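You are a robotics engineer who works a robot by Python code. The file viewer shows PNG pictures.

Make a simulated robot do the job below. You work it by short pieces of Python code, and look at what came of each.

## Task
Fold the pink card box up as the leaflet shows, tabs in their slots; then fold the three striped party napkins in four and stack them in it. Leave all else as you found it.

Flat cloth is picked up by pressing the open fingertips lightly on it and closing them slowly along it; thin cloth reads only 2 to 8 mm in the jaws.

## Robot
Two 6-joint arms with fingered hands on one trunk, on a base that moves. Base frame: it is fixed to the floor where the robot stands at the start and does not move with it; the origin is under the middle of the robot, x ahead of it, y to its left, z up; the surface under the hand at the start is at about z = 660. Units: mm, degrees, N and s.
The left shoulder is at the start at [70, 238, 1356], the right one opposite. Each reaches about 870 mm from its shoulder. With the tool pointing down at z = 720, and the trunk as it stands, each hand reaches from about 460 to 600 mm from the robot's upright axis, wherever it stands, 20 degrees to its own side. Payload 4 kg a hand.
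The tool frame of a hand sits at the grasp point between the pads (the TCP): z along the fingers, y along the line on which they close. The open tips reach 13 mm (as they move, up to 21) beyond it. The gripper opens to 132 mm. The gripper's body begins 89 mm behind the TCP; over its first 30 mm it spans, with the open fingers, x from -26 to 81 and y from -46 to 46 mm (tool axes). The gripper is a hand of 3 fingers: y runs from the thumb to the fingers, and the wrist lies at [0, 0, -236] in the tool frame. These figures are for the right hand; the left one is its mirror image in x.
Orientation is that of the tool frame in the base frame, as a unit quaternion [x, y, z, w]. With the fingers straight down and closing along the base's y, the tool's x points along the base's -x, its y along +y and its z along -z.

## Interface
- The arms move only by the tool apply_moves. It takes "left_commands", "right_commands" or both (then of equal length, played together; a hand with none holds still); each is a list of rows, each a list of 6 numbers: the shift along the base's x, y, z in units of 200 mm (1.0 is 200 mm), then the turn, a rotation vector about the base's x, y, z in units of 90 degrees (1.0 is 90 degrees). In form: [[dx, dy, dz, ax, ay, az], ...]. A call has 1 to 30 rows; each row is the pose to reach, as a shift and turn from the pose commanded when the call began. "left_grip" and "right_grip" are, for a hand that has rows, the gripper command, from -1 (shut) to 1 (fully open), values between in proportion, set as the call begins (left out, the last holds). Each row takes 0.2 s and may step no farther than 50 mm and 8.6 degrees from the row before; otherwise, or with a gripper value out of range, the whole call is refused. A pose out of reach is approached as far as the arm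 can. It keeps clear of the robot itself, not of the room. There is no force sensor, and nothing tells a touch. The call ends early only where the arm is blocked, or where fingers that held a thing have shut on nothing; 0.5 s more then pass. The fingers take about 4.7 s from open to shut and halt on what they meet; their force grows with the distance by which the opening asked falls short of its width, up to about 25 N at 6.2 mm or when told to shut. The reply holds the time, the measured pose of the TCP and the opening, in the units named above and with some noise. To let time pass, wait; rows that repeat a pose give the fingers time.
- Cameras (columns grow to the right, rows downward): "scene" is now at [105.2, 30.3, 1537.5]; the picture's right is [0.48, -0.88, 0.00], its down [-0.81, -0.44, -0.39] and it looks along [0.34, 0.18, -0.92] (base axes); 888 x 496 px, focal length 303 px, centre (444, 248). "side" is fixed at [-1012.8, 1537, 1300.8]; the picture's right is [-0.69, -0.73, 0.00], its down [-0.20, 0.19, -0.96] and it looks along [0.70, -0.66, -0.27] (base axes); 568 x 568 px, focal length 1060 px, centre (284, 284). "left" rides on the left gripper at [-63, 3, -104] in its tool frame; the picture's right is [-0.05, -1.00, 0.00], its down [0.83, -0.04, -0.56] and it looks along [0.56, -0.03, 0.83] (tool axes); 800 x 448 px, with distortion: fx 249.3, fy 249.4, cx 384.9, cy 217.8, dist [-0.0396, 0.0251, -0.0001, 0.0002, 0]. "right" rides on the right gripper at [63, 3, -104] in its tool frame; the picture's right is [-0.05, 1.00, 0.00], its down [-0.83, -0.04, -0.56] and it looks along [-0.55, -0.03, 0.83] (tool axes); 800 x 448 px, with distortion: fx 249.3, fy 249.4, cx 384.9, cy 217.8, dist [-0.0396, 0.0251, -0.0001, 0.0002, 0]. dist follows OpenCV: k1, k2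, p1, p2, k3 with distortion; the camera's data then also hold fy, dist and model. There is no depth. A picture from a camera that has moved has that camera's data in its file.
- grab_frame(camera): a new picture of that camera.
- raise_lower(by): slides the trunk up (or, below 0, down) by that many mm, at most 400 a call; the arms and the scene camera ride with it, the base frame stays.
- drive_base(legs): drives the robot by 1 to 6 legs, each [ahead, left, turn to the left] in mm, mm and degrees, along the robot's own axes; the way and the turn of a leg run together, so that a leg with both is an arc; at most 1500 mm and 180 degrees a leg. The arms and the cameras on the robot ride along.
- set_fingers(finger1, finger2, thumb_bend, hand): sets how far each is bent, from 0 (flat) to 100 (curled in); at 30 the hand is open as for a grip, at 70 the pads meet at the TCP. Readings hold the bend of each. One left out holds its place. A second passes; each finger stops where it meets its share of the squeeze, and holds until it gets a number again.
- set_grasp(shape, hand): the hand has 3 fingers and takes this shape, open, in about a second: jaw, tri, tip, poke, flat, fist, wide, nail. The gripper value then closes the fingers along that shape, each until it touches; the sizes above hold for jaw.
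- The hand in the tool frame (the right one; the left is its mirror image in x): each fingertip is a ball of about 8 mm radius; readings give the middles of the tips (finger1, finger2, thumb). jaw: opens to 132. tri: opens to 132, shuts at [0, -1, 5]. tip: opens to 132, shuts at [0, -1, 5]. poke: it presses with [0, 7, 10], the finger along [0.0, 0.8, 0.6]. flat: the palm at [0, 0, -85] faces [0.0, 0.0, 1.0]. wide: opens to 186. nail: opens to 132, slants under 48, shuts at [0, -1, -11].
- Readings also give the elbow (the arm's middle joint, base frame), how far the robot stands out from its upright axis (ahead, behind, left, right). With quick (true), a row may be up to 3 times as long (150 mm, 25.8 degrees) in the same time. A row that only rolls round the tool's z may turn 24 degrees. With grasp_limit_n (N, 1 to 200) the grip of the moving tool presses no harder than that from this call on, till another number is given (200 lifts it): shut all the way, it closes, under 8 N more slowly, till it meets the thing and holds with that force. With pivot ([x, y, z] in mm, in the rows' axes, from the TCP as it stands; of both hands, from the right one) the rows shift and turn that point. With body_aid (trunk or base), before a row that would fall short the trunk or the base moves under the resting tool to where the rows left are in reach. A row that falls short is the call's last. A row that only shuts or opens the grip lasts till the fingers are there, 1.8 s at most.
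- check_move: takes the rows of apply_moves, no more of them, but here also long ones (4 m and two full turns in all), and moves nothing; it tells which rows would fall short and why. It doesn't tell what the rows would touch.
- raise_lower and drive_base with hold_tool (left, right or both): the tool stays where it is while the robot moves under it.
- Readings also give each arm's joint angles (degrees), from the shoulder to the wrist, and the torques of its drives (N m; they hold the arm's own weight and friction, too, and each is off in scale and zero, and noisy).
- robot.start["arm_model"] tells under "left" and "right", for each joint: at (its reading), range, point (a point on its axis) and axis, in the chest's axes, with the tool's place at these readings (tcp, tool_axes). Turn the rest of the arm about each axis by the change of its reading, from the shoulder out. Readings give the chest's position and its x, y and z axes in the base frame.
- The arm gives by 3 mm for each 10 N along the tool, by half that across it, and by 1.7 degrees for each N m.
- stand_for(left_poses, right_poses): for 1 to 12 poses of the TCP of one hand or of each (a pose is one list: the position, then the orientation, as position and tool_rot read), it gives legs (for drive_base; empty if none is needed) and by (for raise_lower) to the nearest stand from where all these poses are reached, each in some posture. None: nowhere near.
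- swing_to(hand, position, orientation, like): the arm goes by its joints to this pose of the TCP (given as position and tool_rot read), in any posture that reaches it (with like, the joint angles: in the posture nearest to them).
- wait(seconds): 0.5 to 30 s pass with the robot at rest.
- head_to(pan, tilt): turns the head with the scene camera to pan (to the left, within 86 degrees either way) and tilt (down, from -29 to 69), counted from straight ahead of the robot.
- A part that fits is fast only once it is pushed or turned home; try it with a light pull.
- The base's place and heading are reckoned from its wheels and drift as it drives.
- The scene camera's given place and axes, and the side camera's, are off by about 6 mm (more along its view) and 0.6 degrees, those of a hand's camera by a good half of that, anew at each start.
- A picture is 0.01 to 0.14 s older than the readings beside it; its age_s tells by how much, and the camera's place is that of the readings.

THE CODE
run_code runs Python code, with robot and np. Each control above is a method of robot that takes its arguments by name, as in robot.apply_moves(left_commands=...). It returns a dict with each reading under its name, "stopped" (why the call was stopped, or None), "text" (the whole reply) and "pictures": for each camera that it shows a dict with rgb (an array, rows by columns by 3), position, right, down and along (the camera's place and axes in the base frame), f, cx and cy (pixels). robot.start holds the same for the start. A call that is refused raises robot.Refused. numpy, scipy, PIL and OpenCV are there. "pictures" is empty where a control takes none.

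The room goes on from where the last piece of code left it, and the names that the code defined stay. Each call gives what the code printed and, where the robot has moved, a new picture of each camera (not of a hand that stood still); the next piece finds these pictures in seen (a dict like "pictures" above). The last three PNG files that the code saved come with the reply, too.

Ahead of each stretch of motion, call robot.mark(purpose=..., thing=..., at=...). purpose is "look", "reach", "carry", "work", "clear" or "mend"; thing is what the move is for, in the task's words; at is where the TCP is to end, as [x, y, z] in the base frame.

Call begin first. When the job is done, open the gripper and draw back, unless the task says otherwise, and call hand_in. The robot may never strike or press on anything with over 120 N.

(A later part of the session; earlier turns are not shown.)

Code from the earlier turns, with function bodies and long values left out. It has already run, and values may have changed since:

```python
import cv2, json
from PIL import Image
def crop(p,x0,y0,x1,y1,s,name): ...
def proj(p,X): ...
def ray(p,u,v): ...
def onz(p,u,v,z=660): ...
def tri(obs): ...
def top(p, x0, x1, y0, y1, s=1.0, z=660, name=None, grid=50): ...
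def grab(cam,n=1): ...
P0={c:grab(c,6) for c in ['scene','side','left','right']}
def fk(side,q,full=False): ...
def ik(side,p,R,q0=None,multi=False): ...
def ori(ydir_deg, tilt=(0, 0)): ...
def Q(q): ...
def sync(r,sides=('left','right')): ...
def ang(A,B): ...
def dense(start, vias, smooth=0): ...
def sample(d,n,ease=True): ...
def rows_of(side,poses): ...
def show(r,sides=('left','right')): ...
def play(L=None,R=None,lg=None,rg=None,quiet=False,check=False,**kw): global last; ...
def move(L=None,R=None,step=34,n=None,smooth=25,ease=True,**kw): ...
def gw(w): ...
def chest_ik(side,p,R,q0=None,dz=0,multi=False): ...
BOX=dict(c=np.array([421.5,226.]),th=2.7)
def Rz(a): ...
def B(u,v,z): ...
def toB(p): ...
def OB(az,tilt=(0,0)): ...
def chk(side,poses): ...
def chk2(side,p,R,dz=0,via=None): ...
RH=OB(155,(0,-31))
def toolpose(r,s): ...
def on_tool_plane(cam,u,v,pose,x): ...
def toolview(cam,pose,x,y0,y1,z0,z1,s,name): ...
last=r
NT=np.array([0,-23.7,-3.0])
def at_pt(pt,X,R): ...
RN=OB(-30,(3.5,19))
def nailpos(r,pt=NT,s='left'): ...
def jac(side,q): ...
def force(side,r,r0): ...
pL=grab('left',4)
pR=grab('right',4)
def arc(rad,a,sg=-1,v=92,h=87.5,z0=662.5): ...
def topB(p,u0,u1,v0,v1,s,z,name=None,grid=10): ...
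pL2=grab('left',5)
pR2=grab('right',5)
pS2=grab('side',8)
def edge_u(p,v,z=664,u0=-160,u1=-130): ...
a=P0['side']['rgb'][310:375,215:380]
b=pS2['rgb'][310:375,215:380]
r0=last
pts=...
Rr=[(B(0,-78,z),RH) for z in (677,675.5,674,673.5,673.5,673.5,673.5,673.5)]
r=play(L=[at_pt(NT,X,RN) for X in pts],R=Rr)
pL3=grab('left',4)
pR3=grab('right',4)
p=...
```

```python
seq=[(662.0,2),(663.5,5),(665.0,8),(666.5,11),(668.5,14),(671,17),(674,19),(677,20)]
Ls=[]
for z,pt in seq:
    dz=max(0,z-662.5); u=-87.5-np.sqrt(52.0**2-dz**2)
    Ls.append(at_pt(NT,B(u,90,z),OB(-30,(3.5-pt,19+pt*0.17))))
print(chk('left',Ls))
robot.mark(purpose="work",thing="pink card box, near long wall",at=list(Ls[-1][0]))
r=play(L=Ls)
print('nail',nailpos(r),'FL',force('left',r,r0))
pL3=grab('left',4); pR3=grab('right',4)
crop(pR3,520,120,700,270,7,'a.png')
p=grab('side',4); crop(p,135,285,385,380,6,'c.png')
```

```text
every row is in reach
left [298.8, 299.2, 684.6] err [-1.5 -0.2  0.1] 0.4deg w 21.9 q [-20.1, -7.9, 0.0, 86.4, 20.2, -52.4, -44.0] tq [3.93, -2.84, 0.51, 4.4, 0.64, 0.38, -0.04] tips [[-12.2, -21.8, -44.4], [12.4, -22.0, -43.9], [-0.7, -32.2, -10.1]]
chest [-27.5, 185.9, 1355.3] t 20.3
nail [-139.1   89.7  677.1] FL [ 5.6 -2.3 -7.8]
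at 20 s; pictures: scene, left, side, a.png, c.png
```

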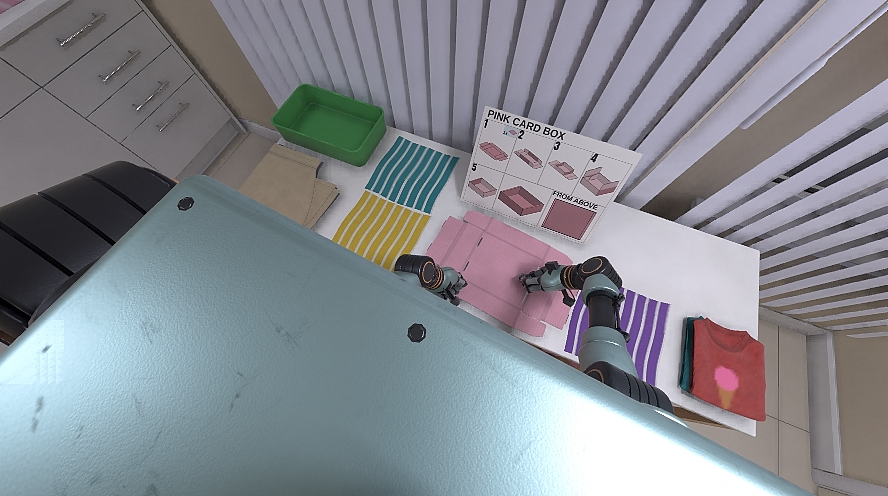

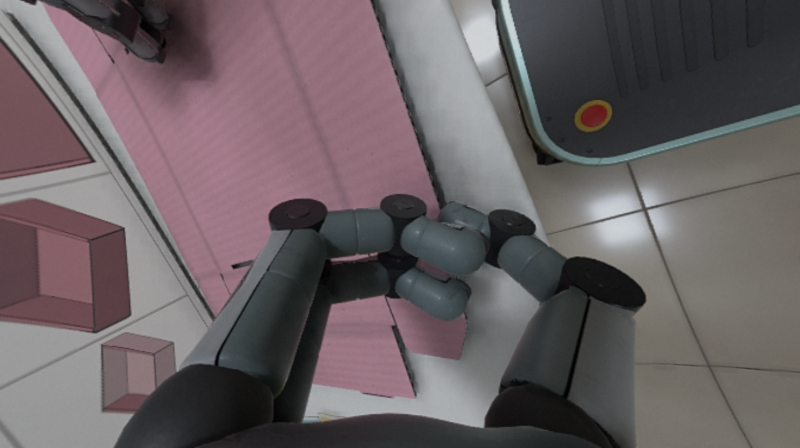

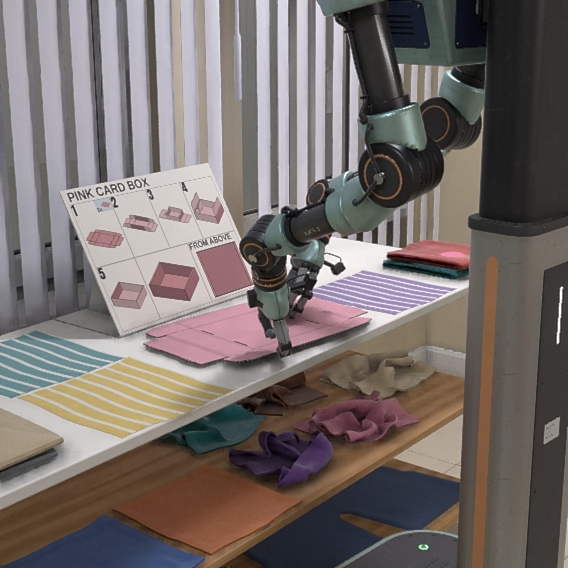

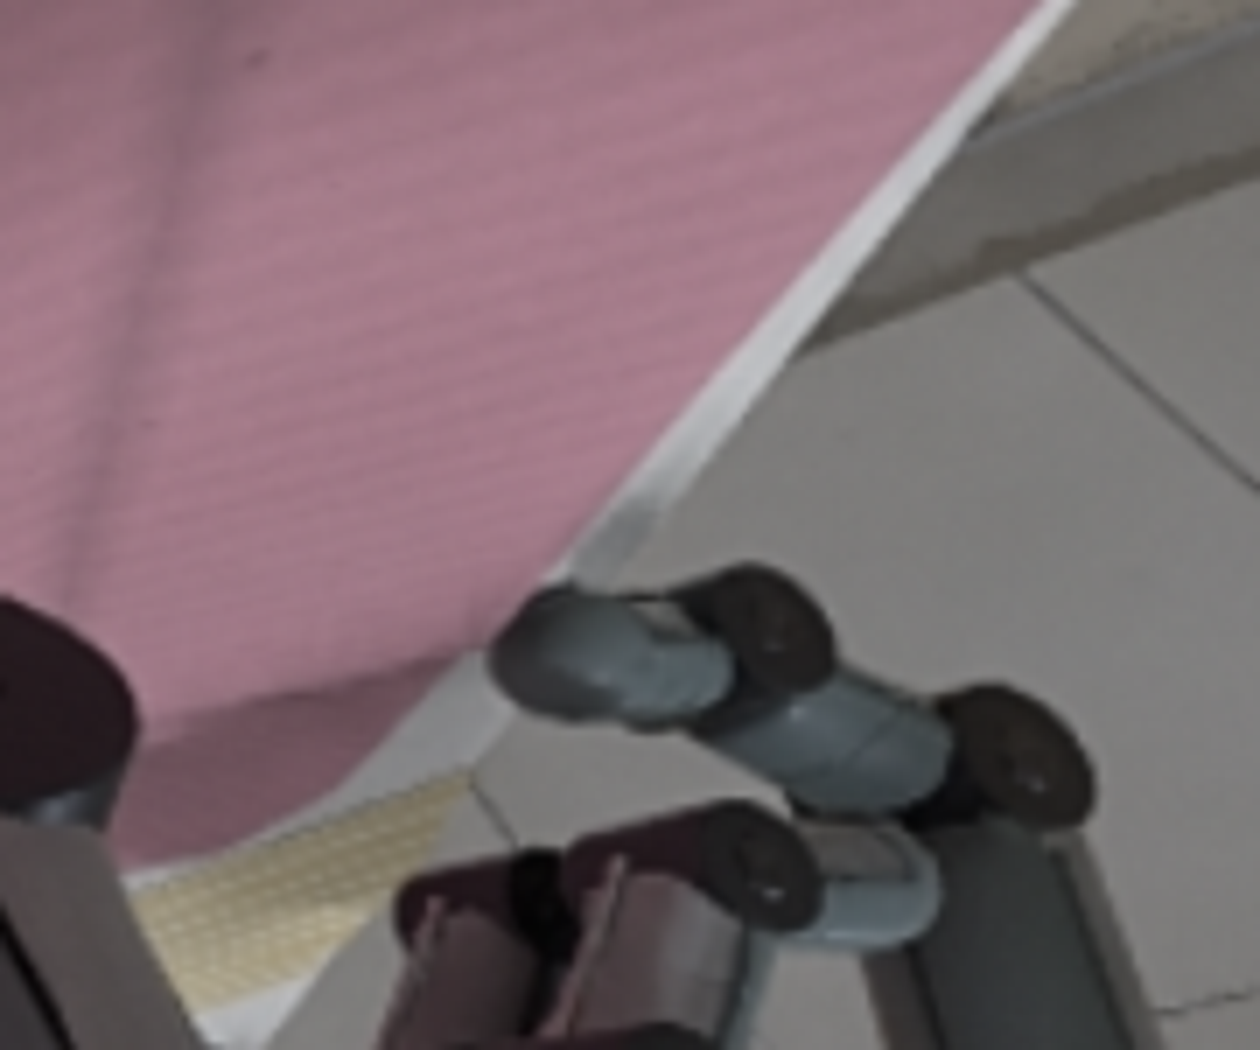

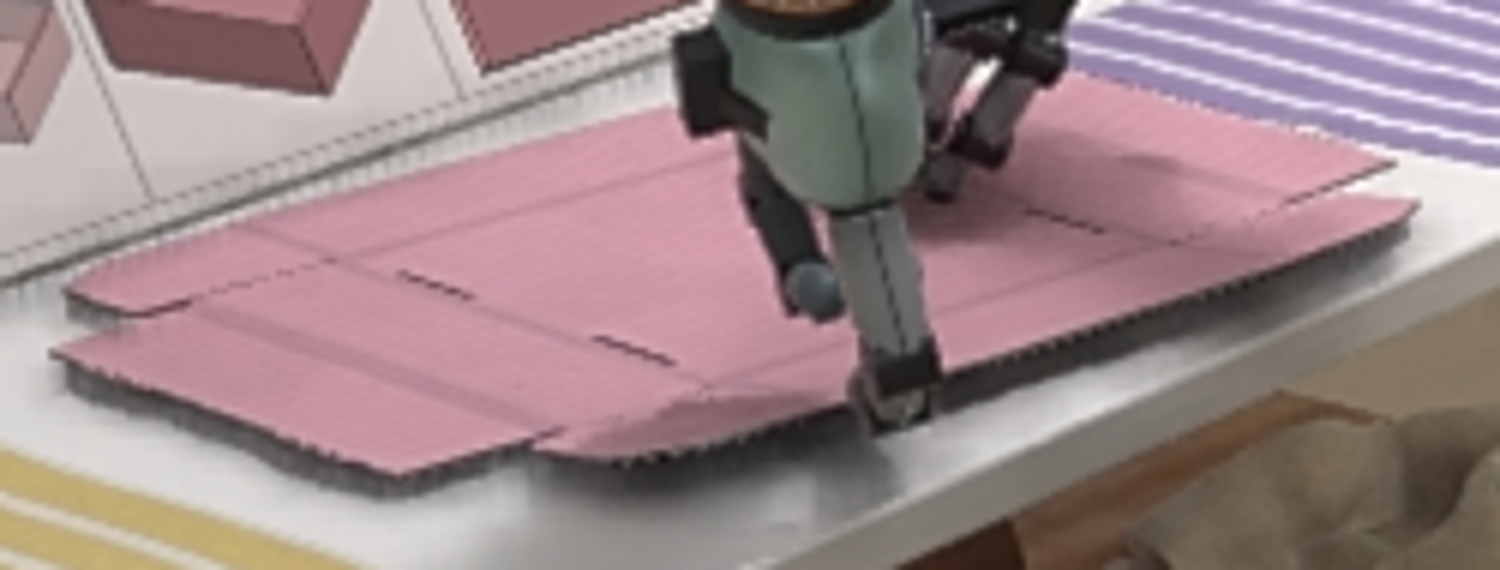

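```python
RW=OB(-30,(-16.5,23))
Ls=[at_pt(NT,arc(52,a,v=90),RW) for a in (18,21,25,29,34,39,44)]
Rr=[(B(0,-78,z),RH) for z in (672,670.5,670,670,670,670,670)]
print(chk('left',Ls))
robot.mark(purpose="work",thing="pink card box, near long wall",at=list(Ls[-1][0]))
r=play(L=Ls,R=Rr)
print('nail',nailpos(r))
p=grab('side',4); crop(p,135,265,385,380,6,'c.png')
```

```text
every row is in reach
left [309.1, 300.5, 706.0] err [-3.7  0.4 -0.2] 0.4deg w 23.5 q [-20.1, -8.0, 0.0, 90.5, 19.8, -56.2, -42.5] tq [6.68, -3.19, 0.46, 5.5, 0.8, 0.73, -0.03] tips [[-12.2, -21.8, -44.4], [12.4, -22.0, -43.9], [-0.1, -34.9, -10.2]]
right [428.6, 147.9, 682.4] err [ 3.4 -0.2 12.4] 0.5deg w 0.0 q [16.7, -5.5, 0.0, 45.0, 29.4, -63.9, -166.8] tq [0.16, 3.14, 0.06, -1.51, -2.8, 1.49, -0.18] tips [[12.5, 3.2, 1.4], [-12.8, 1.8, 4.6], [-0.4, -6.1, 2.8]]
chest [-28.9, 186.3, 1355.3] t 22.2
nail [-128.7   90.5  698.4]
at 22 s; pictures: scene, left, side, c.png
```

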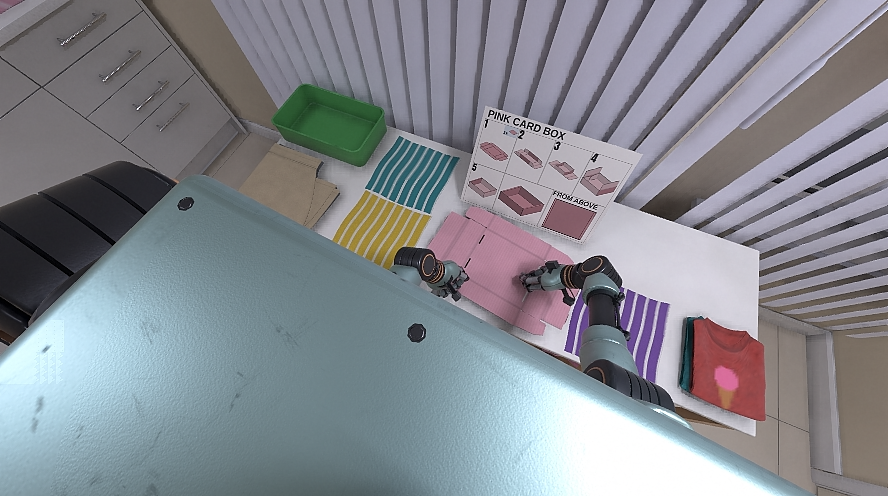

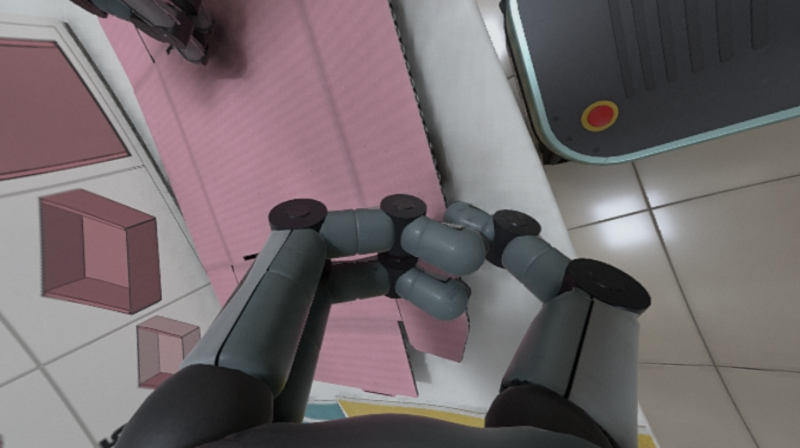

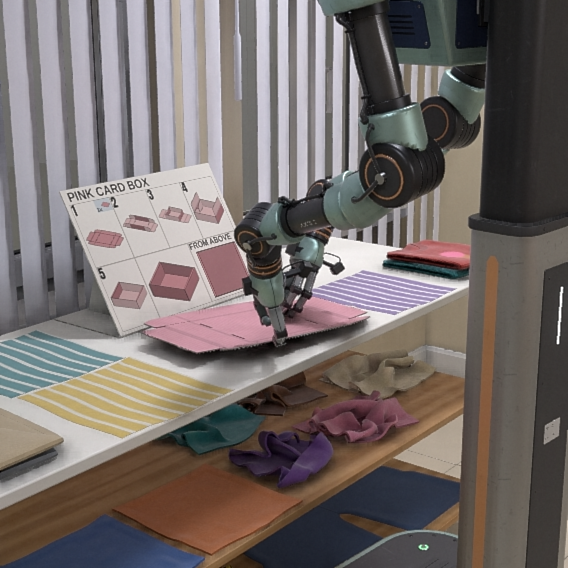

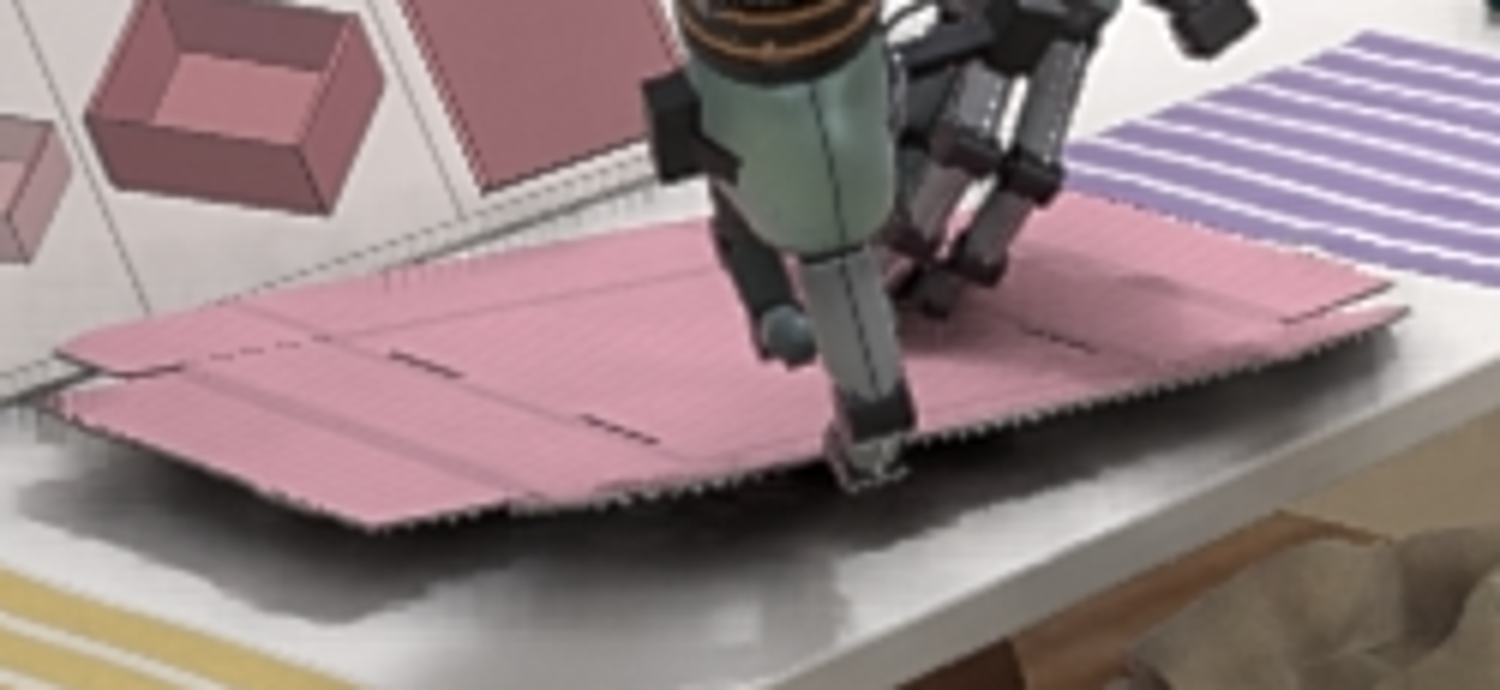

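```python
pts=[(-128,692,20),(-131,684,19),(-134,677,16),(-137,671,10),(-141,668,5),(-146,668,2),(-151,669,0)]
Ls=[at_pt(NT,B(u,90,z),OB(-30,(3.5-pt,19+pt*0.2))) for u,z,pt in pts]
Rr=[(B(0,-78,z),RH) for z in (670,670,670,671,673,676,678)]
print(chk('left',Ls))
robot.mark(purpose="mend",thing="pink card box, near long wall",at=list(Ls[-1][0]))
r=play(L=Ls,R=Rr)
print('nail',nailpos(r))
pL3=grab('left',4); pR3=grab('right',4)
for nm,p in [('L',pL3),('R',pR3)]:
    print(nm,toB(p['position']).round(),[float(edge_u(p,v,u0=-175,u1=-120)) for v in (-60,-30,0,30,60,75)])
p=grab('side',4); crop(p,135,265,385,380,6,'c.png')
topB(grab('scene',4),-190,200,-270,270,2.8,664,'a.png',50);
```

```text
every row is in reach
left [287.3, 297.7, 669.3] err [-0.1  0.3  0.5] 0.4deg w 20.2 q [-8.9, -8.8, 0.0, 76.9, 10.6, -72.1, -34.5] tq [5.54, -2.85, 0.53, 3.36, 0.2, -0.2, 0.0] tips [[-12.2, -21.8, -44.4], [12.4, -22.0, -43.9], [0.1, -28.4, -11.8]]
right [428.1, 147.4, 682.1] err [ 2.9 -0.7  4.1] 0.3deg w 0.0 q [15.6, -5.6, 0.0, 46.8, 29.0, -64.4, -166.5] tq [4.3, 0.26, 0.08, 2.03, -0.74, 0.05, -0.13] tips [[12.0, 0.2, 3.9], [-12.8, 1.8, 4.6], [-0.4, -6.1, 2.8]]
chest [-25.0, 185.8, 1355.1] t 24.0
nail [-151.2   90.2  669.6]
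L [-152.   58.  786.] [-175.0, -175.0, -140.9, -139.4, -138.1, -130.0]
R [ -26. -180.  741.] [-144.4, -142.8, -141.4, -139.9, -138.1, -138.0]
at 24 s; pictures: scene, left, side, c.png, a.png
```

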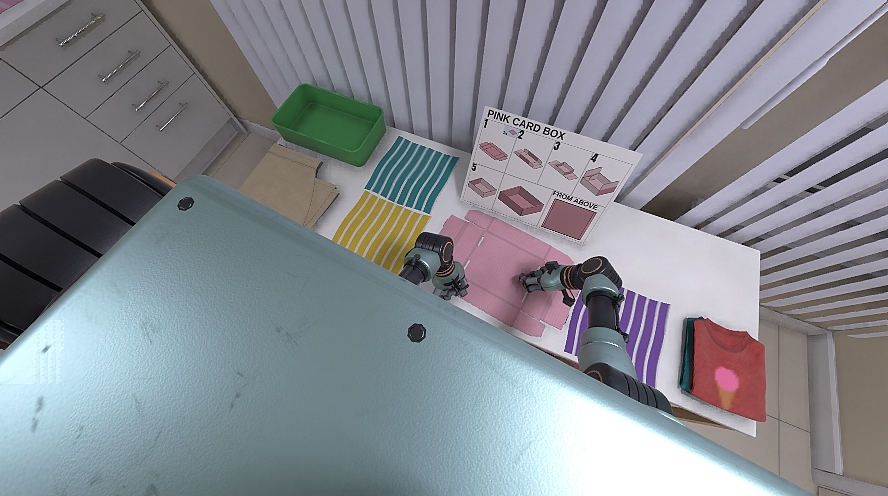

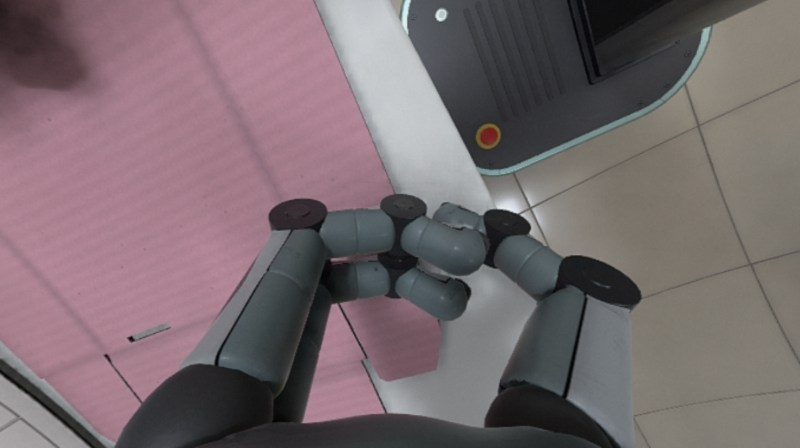

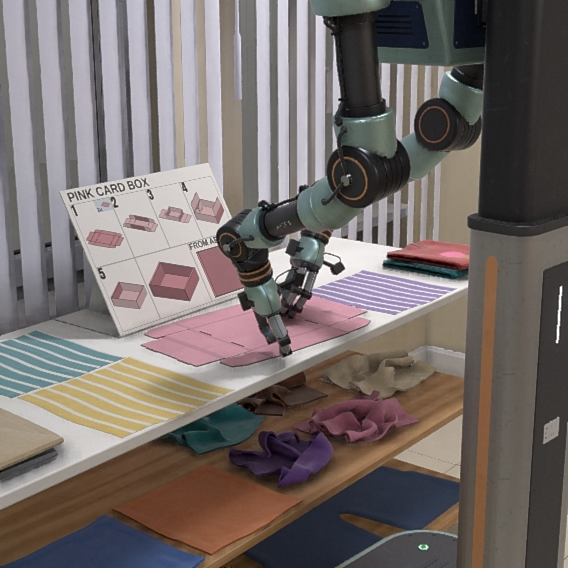

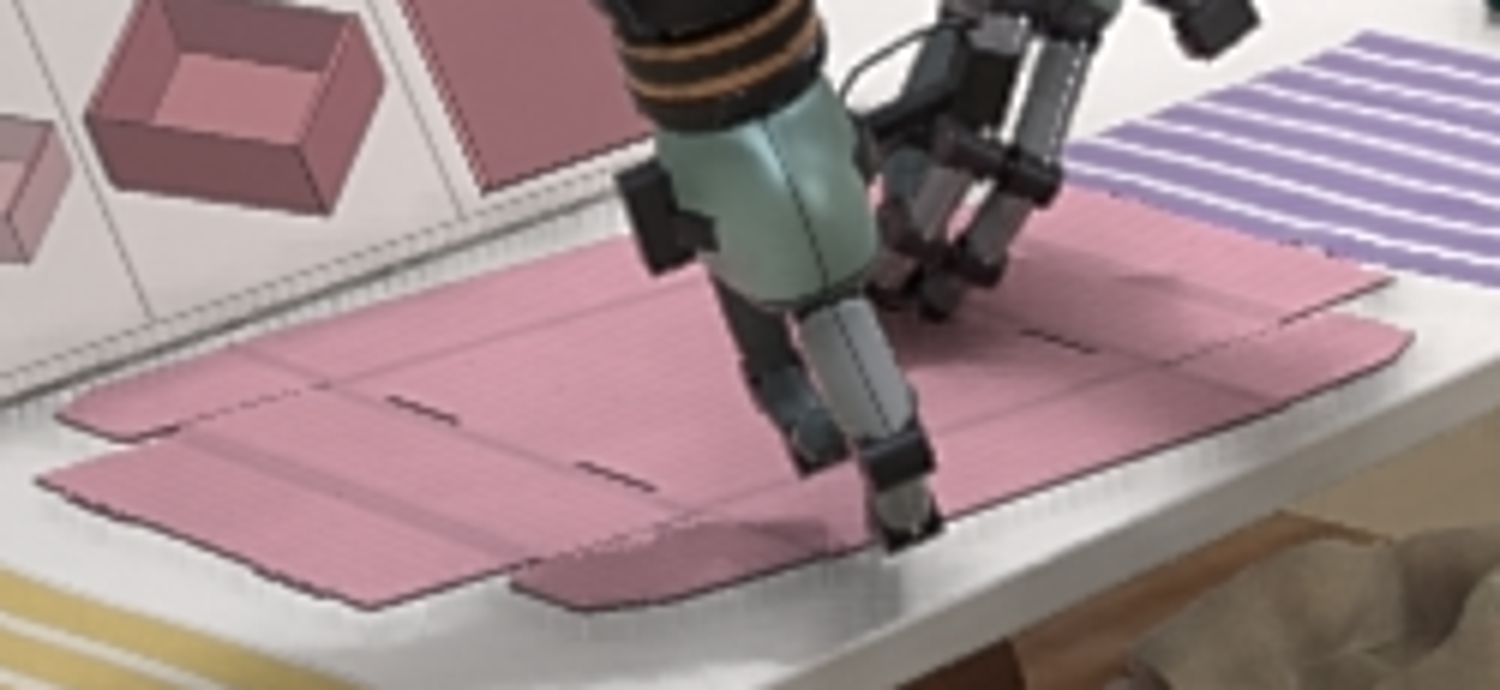

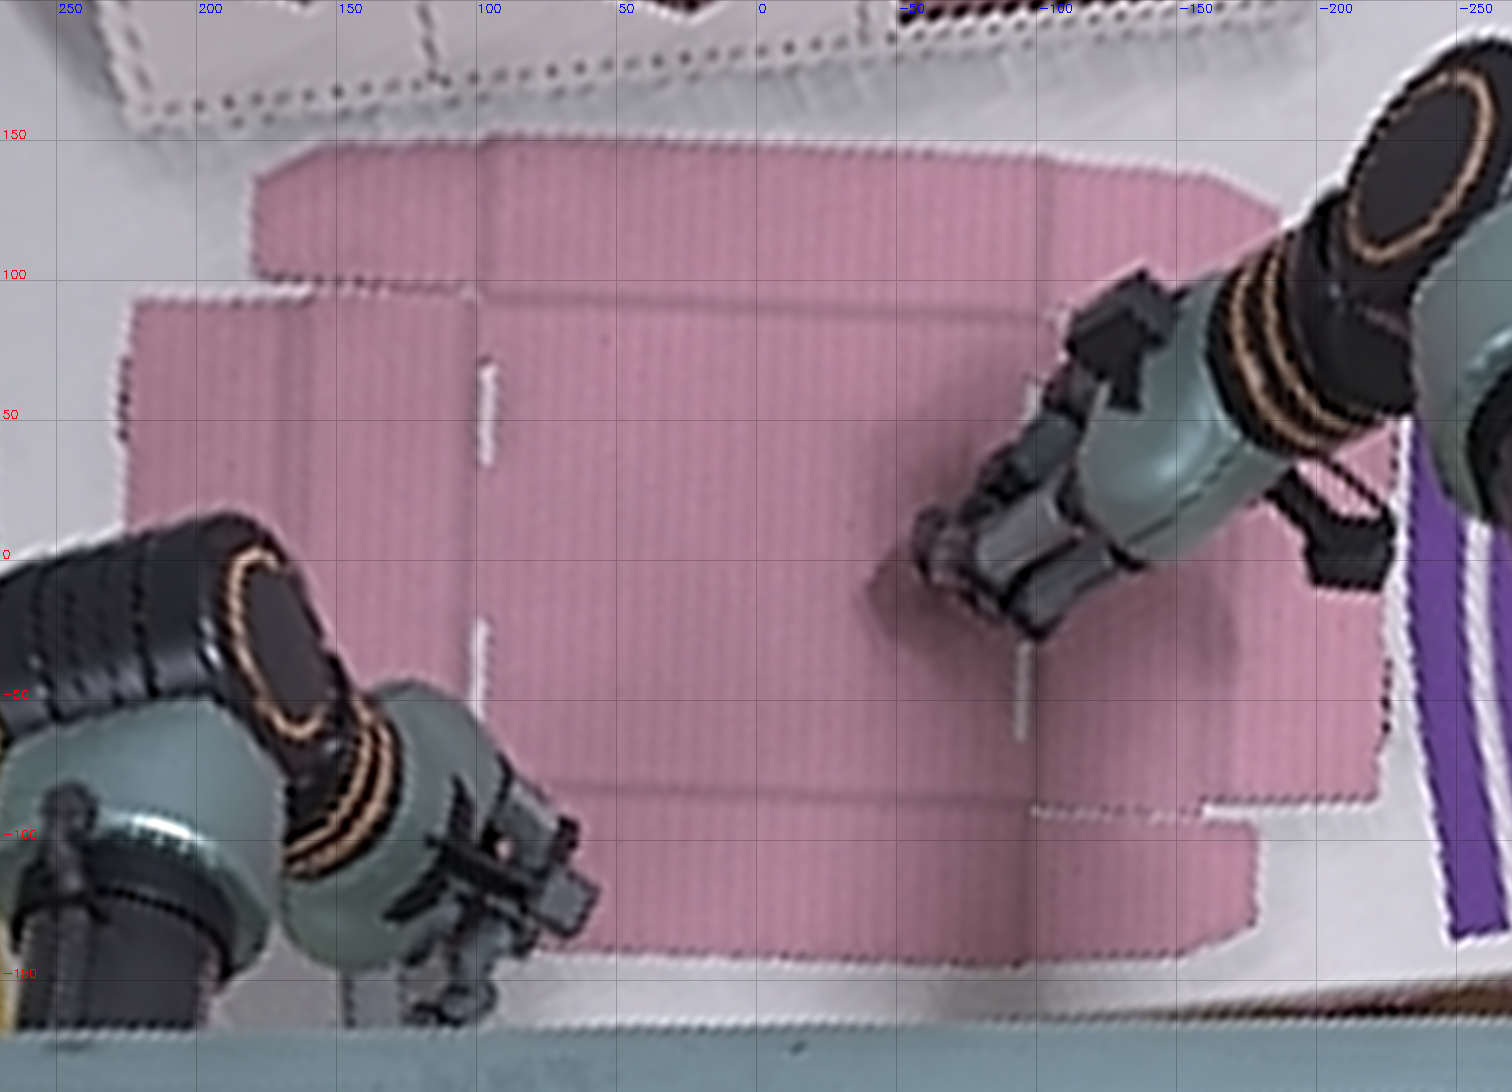

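```python
def lowest(side,R,tips):  # height of the lowest fingertip centre over the TCP, and its offset
    o=[R@np.array(t) for t in tips]; i=int(np.argmin([x[2] for x in o])); return o[i]
F1=np.array([12.2,2.0,4.3])
print('contact was',toB(np.array([425.9,146.4,682.3])+RH@F1))
for az,ty,v in [(160,-40,-15),(155,-40,-15),(150,-41,-12),(155,-43,-5)]:
    R=OB(az,(0,ty))
    for u in (10,-48):
        print(az,ty,v,u,chk2('right',*at_pt(F1,B(u,v,670),R)))
RU=OB(-30,(-6,23))
for X in [B(-215,90,655),B(-190,90,643),B(-175,88,690),B(-150,88,705),B(-112,88,700)]:
    print(chk2('left',*at_pt(NT,X,RU)))
```

```text
contact was [ -6.32311639 -86.25738987 673.35475678]
160 -40 -15 10 2 [ 35.  -9.   0.   7.  46. -49. 172.] (row 2: joint 6 at its end (1 is at the shoulder); short by 84.0 mm and 0.0 degr
160 -40 -15 -48 12 [   9.  -11.    0.   52.   31.  -63. -172.] (row 2: joint 6 at its end (1 is at the shoulder); short by 42.0 mm and 1.0 degr
155 -40 -15 10 8 [ 37.  -8.   0.   2.  50. -47. 172.] (row 2: joint 6 at its end (1 is at the shoulder); short by 22.0 mm and 0.0 degr
155 -40 -15 -48 0 [  11.  -10.    0.   47.   35.  -62. -171.] OK
150 -41 -12 10 7 [  28.   -9.    0.   21.   42.  -54. -172.] (row 2: joint 6 at its end (1 is at the shoulder); short by 10.0 mm and 0.0 degr
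150 -41 -12 -48 0 [  11.  -10.    0.   45.   37.  -61. -167.] OK
155 -43 -5 10 9 [ 36.  -9.   0.   4.  51. -48. 172.] (row 2: joint 6 at its end (1 is at the shoulder); short by 53.0 mm and 0.0 degr
155 -43 -5 -48 6 [  11.  -10.    0.   46.   37.  -61. -172.] (row 2: joint 6 at its end (1 is at the shoulder); short by 11.0 mm and 0.0 degr
0 [-24.  -7.   0.  85.  20. -58. -43.] OK
0 [-19.  -7.   0.  79.  20. -57. -43.] OK
0 [-21.  -8.   0.  90.  17. -66. -40.] OK
0 [-18.  -8.   0.  91.  17. -69. -38.] OK
0 [-11.  -7.   0.  84.  17. -69. -37.] OK
at 24 s; pictures: scene, side
```

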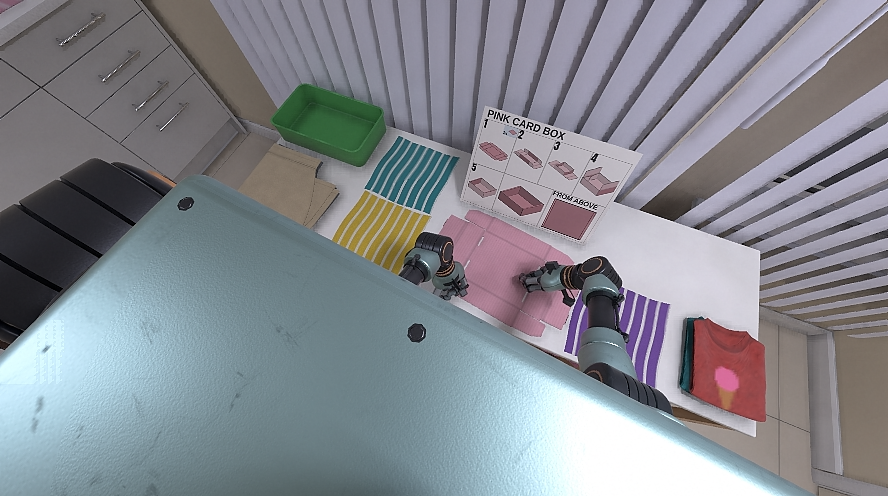

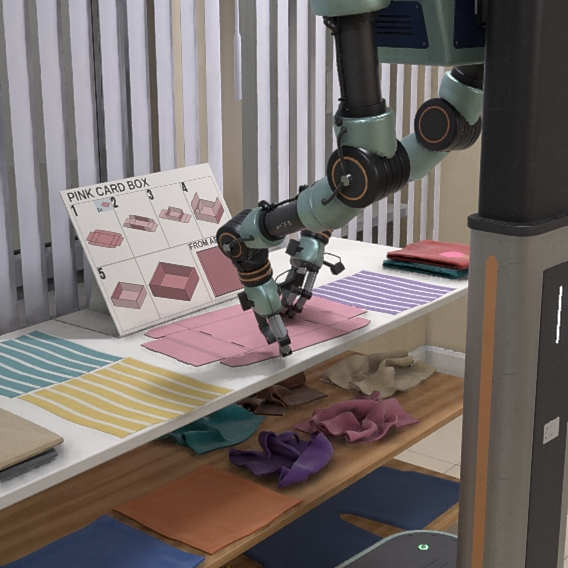

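```python
RA=OB(148,(-10,-41)); RB=OB(153,(0,-41))
zc=672.5
Rp=[at_pt(F1,B(-5,-84,682),RH),at_pt(F1,B(6,-45,688),OB(150,(-6,-37))),at_pt(F1,B(12,-15,682),RA),at_pt(F1,B(12,-15,zc-4),RA)]
Lp=[at_pt(NT,B(-200,90,675),OB(-30,(0,21))),at_pt(NT,B(-222,90,655),RU)]
move(L=Lp,R=Rp,n=10,smooth=6,check=True)
robot.mark(purpose="mend",thing="pink card box, hold in the middle",at=list(Rp[-1][0]))
r0=last
r=move(L=Lp,R=Rp,n=10,smooth=6)
print('f1',nailpos(r,F1,'right'))
```

```text
every row is in reach
left fingertips at the last pose, as now bent (base frame): [[186.0, 310.0, 697.0], [198.0, 330.0, 690.0], [190.0, 311.0, 662.0]]
right fingertips at the last pose, as now bent (base frame): [[435.0, 209.0, 669.0], [444.0, 225.0, 683.0], [446.0, 213.0, 676.0]]
left [216.7, 294.7, 659.2] err [ 0.2 -0.1  0.2] 0.2deg w 20.2 q [-25.1, -7.5, 0.0, 86.0, 19.6, -57.5, -43.6] tq [0.41, -1.72, 0.48, 3.3, 0.24, -0.11, 0.04] tips [[-12.2, -21.8, -44.4], [12.4, -22.0, -43.9], [0.1, -28.4, -11.8]]
right [440.7, 213.9, 683.8] err [-0.1 -1.7  4.8] 0.3deg w 0.0 q [16.3, -8.7, 0.0, 39.1, 42.8, -51.4, -172.3] tq [6.79, -2.13, -0.27, 3.78, -0.29, 0.4, -0.05] tips [[11.7, 2.8, 3.7], [-12.8, 1.8, 4.6], [-0.4, -6.1, 2.8]]
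chest [-25.7, 185.3, 1355.3] t 26.5
f1 [ 11.8 -16.7 673.3]
at 27 s; pictures: scene, right, left, side
```

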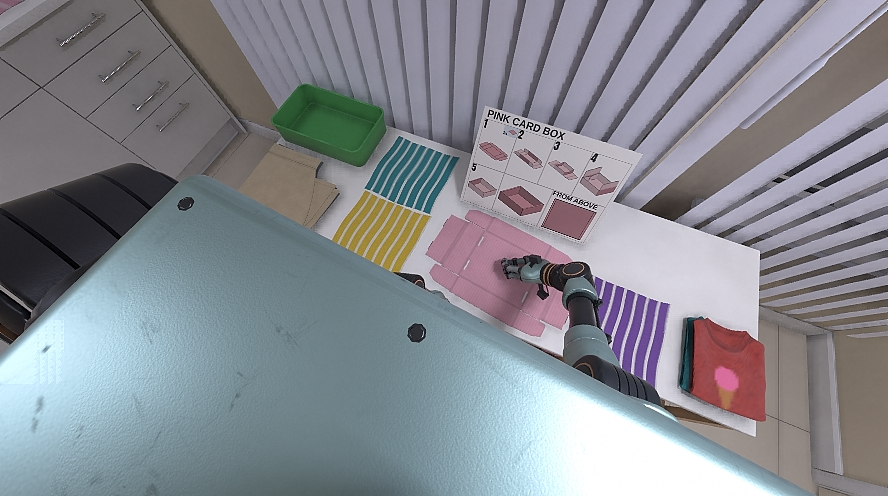

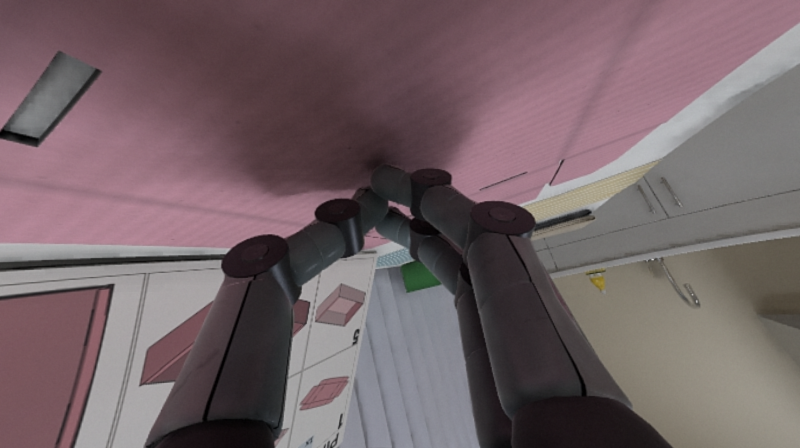

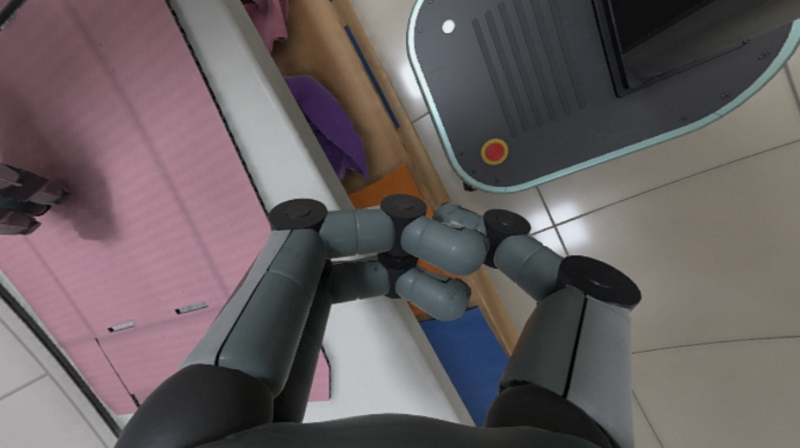

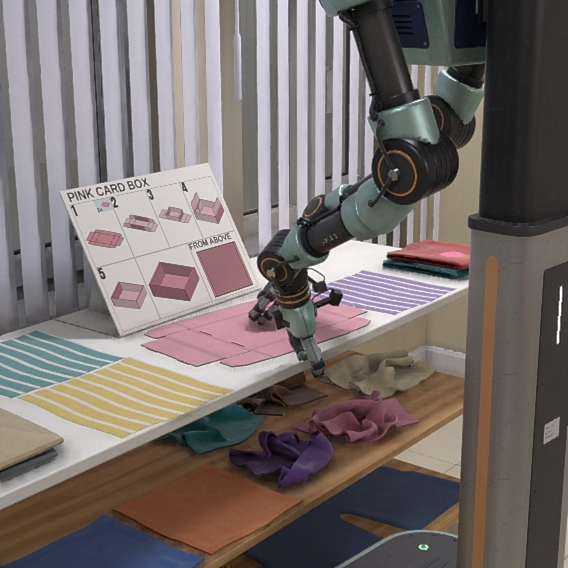

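```python
robot.mark(purpose="work",thing="pink card box, slide to the table edge",at=list(at_pt(F1,B(-46,-15,zc-4),RB)[0]))
r=move(R=[at_pt(F1,B(-46,-15,zc-4),RB)],n=8)
print('f1',nailpos(r,F1,'right'))
pl=toolpose(last,'left'); pL4=grab('left',4)
dip=on_tool_plane(pL4,404,207,pl,-22); pip=on_tool_plane(pL4,298,213,pl,-24); print(dip.round(1),pip.round(1))
for lean in (-6,-14):
    R=OB(-30,(lean,23))
    for nm,c,rad in [('dip',[22,dip[1],dip[2]],9),('pip',[24,pip[1],pip[2]],10.5),('ball',[0,-28.4,-11.8],8),('tdip',[-10,-49,-19],9)]:
        o=toB(np.r_[BOX['c'],0]+R@(np.array(c)-NT)); print(lean,nm,o.round(1),'bottom',round(o[2]-rad*.93,1),'top',round(o[2]+rad,1))
topB(pL4,-240,0,-110,190,4,664,'a.png',20);
```

```text
right [387.4, 212.2, 682.3] err [ 4.1 -1.7  4. ] 0.3deg w 0.0 q [11.4, -9.1, 0.0, 46.5, 37.1, -61.8, -170.3] tq [2.99, -2.24, 0.08, 1.59, -0.7, -0.51, 0.01] tips [[12.4, 0.6, 2.0], [-12.8, 1.8, 4.6], [0.0, -6.9, 2.9]]
chest [-25.3, 185.5, 1355.2] t 28.5
f1 [-42.  -16.8 672.5]
[-22.   -5.1 -35.3] [-24.   25.6 -44.4]
-6 dip [23.9 22.1 28.5] bottom 20.1 top 37.5
-6 pip [50.1 13.7 45. ] bottom 35.2 top 55.5
-6 ball [-4.9  5.5  6.7] bottom -0.7 top 14.7
-6 tdip [-28.3   9.4  10.3] bottom 2.0 top 19.3
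-14 dip [19.2 22.8 31.4] bottom 23.0 top 40.4
-14 pip [43.1 15.1 51.3] bottom 41.5 top 61.8
-14 ball [-5.9  5.4  6. ] bottom -1.5 top 14.0
-14 tdip [-29.7   8.6   6.4] bottom -2.0 top 15.4
at 29 s; pictures: scene, right, side, a.png
```

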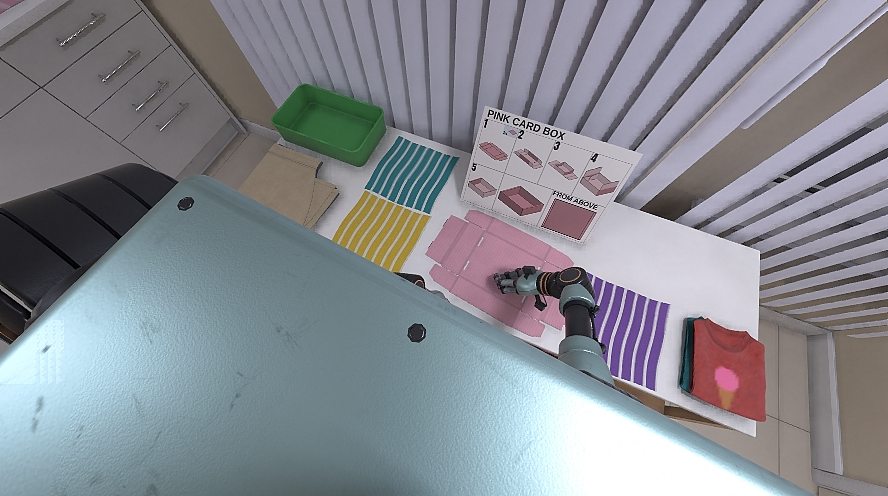

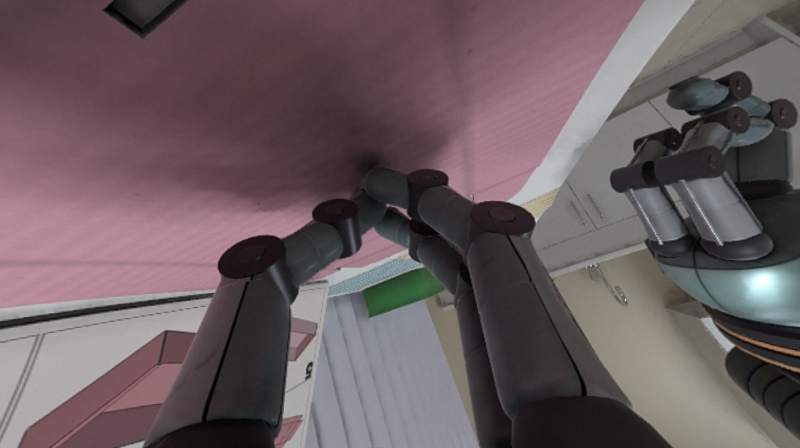

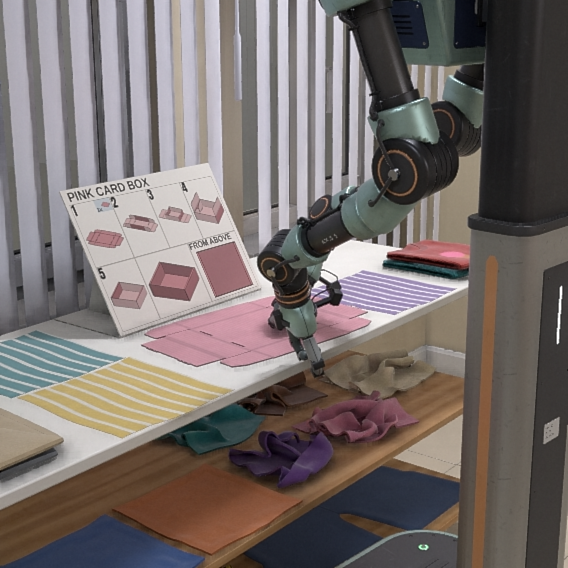

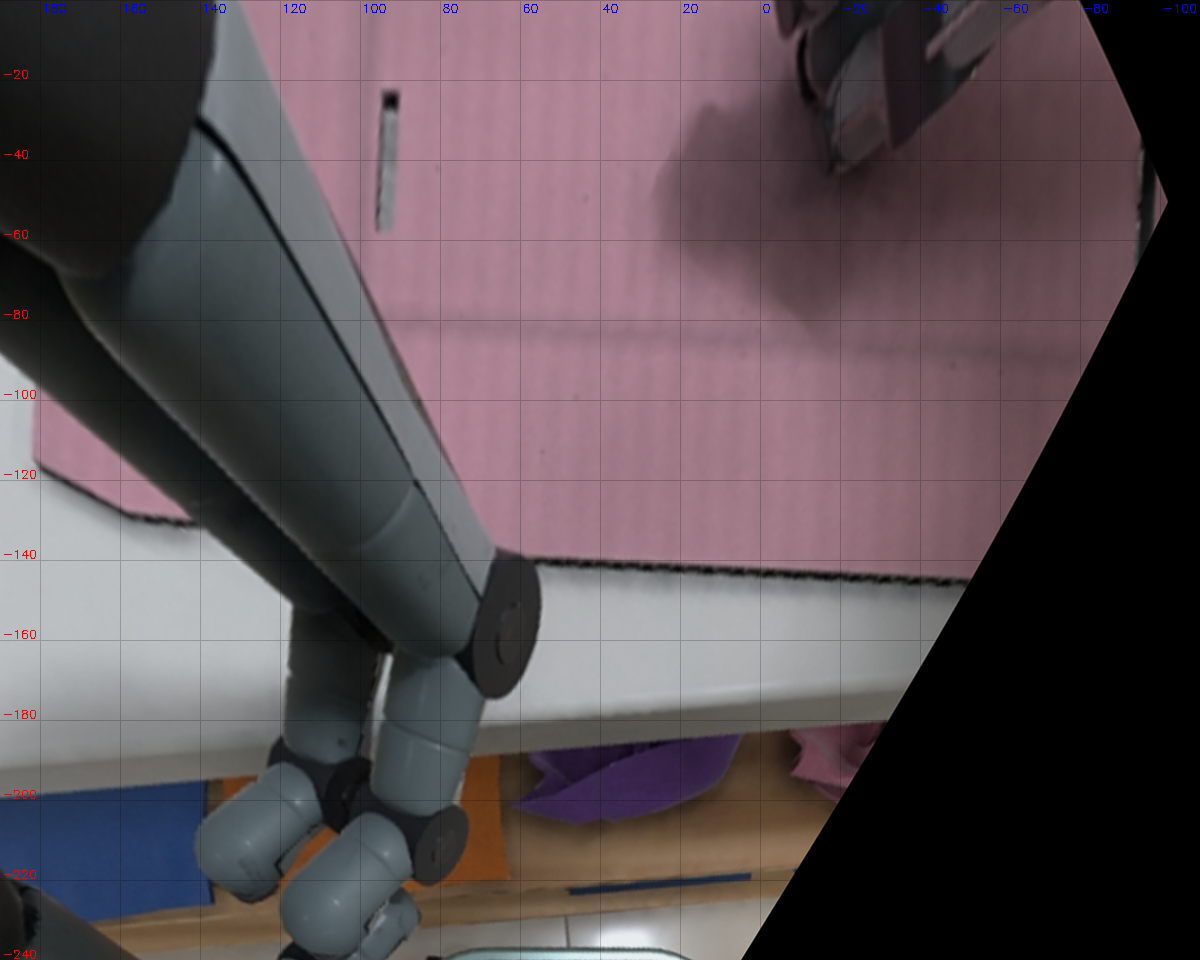

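```python
BOX=dict(c=B(4.2,-0.3,0)[:2],th=0.0); print(BOX)
RB=OB(146,(-2,-41))
Rp=[at_pt(F1,B(-42,-15,677),OB(153,(0,-41))),at_pt(F1,B(6,-14,678),RB),at_pt(F1,B(8,-14,672),RB),at_pt(F1,B(8,-14,661),RB)]
RN=OB(-28,(3.5,20))
Lp=[at_pt(NT,B(-195,90,672),OB(-28,(-1,22))),at_pt(NT,B(-156,90,672),RN),at_pt(NT,B(-153,90,660.5),RN)]
move(L=Lp,R=Rp,n=10,smooth=6,check=True)
print(chk2('right',*Rp[-1]))
```

```text
{'c': array([425.70946941, 225.89818013]), 'th': 0.0}
right hand would fall short: row 10 (row 10: joint 6 at its end (1 is at the shoulder); short by 4.0 mm and 0.0 degrees; the last pose is in reach with the trunk moved by -50.0 mm; with body_aid the robot looks for a place from which the rows are in reach)
left fingertips at the last pose, as now bent (base frame): [[271.0, 319.0, 703.0], [282.0, 339.0, 695.0], [269.0, 321.0, 669.0]]
right fingertips at the last pose, as now bent (base frame): [[435.0, 208.0, 662.0], [447.0, 225.0, 674.0], [447.0, 213.0, 666.0]]
5 [  29.   -8.    0.   16.   46.  -48. -172.] (row 2: joint 6 at its end (1 is at the shoulder); short by 4.0 mm and 0.0 degre
at 29 s; pictures: scene, side
```

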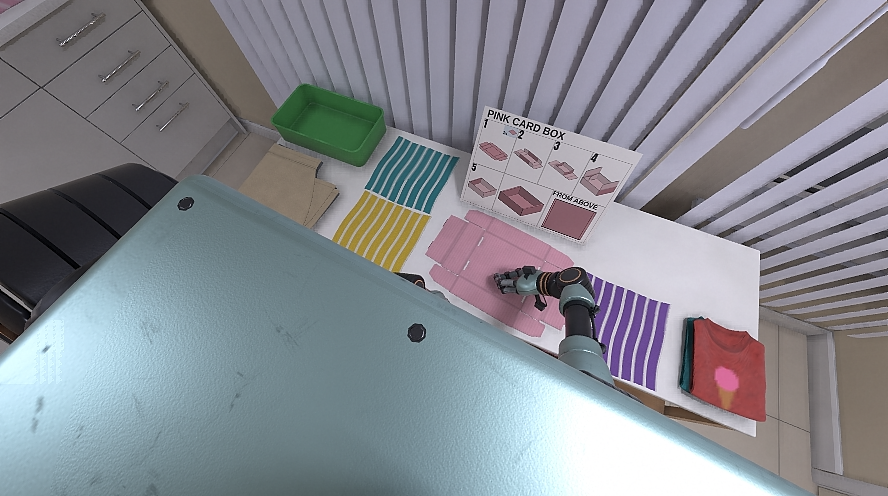

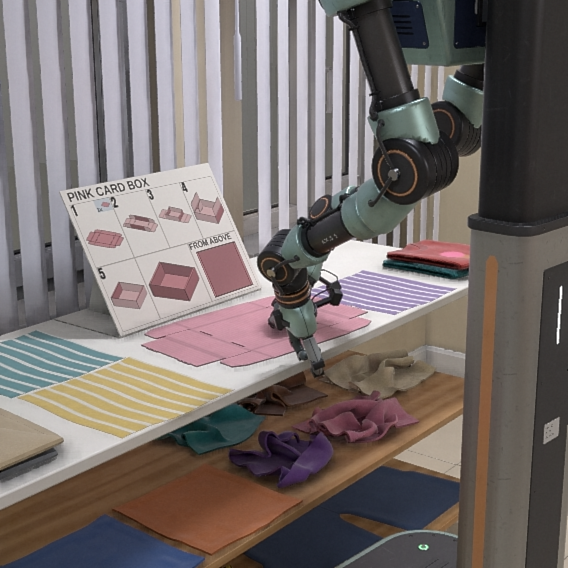

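```python
for dz in (-40,-60):
    for az,ty,v in [(152,-42,-16),(155,-43,-16)]:
        print(dz,'hold',az,chk2('right',*at_pt(F1,B(8,v,661),OB(az,(0,ty))),dz))
    for u,z,tx,ty in [(-150,661,3.5,21),(-137,677,-16,24),(-110,705,-16,25),(-55,700,-10,25)]:
        print(dz,u,z,chk2('left',*at_pt(NT,B(u,90,z),OB(-28,(tx,ty))),dz))
```

```text
-40 hold 152 0 [  19.   -9.    0.   41.   39.  -62. -166.] OK
-40 hold 155 0 [  20.   -8.    0.   40.   40.  -62. -170.] OK
-40 -150 661 0 [ -8.  -7.   0.  82.  14. -79. -35.] OK
-40 -137 677 0 [-20.  -6.   0.  94.  22. -62. -42.] OK
-40 -110 705 0 [-17.  -6.   0.  97.  22. -67. -40.] OK
-40 -55 700 0 [ -3.  -5.   0.  84.  21. -73. -36.] OK
-60 hold 152 0 [  16.   -9.    0.   50.   36.  -67. -162.] OK
-60 hold 155 0 [  16.   -9.    0.   49.   38.  -67. -166.] OK
-60 -150 661 0 [-10.  -8.   0.  87.  13. -83. -34.] OK
-60 -137 677 0 [-21.  -7.   0.  99.  21. -65. -41.] OK
-60 -110 705 0 [-18.  -7.   0. 101.  21. -70. -38.] OK
-60 -55 700 0 [ -4.  -6.   0.  88.  20. -77. -35.] OK
at 29 s; pictures: scene, side
```

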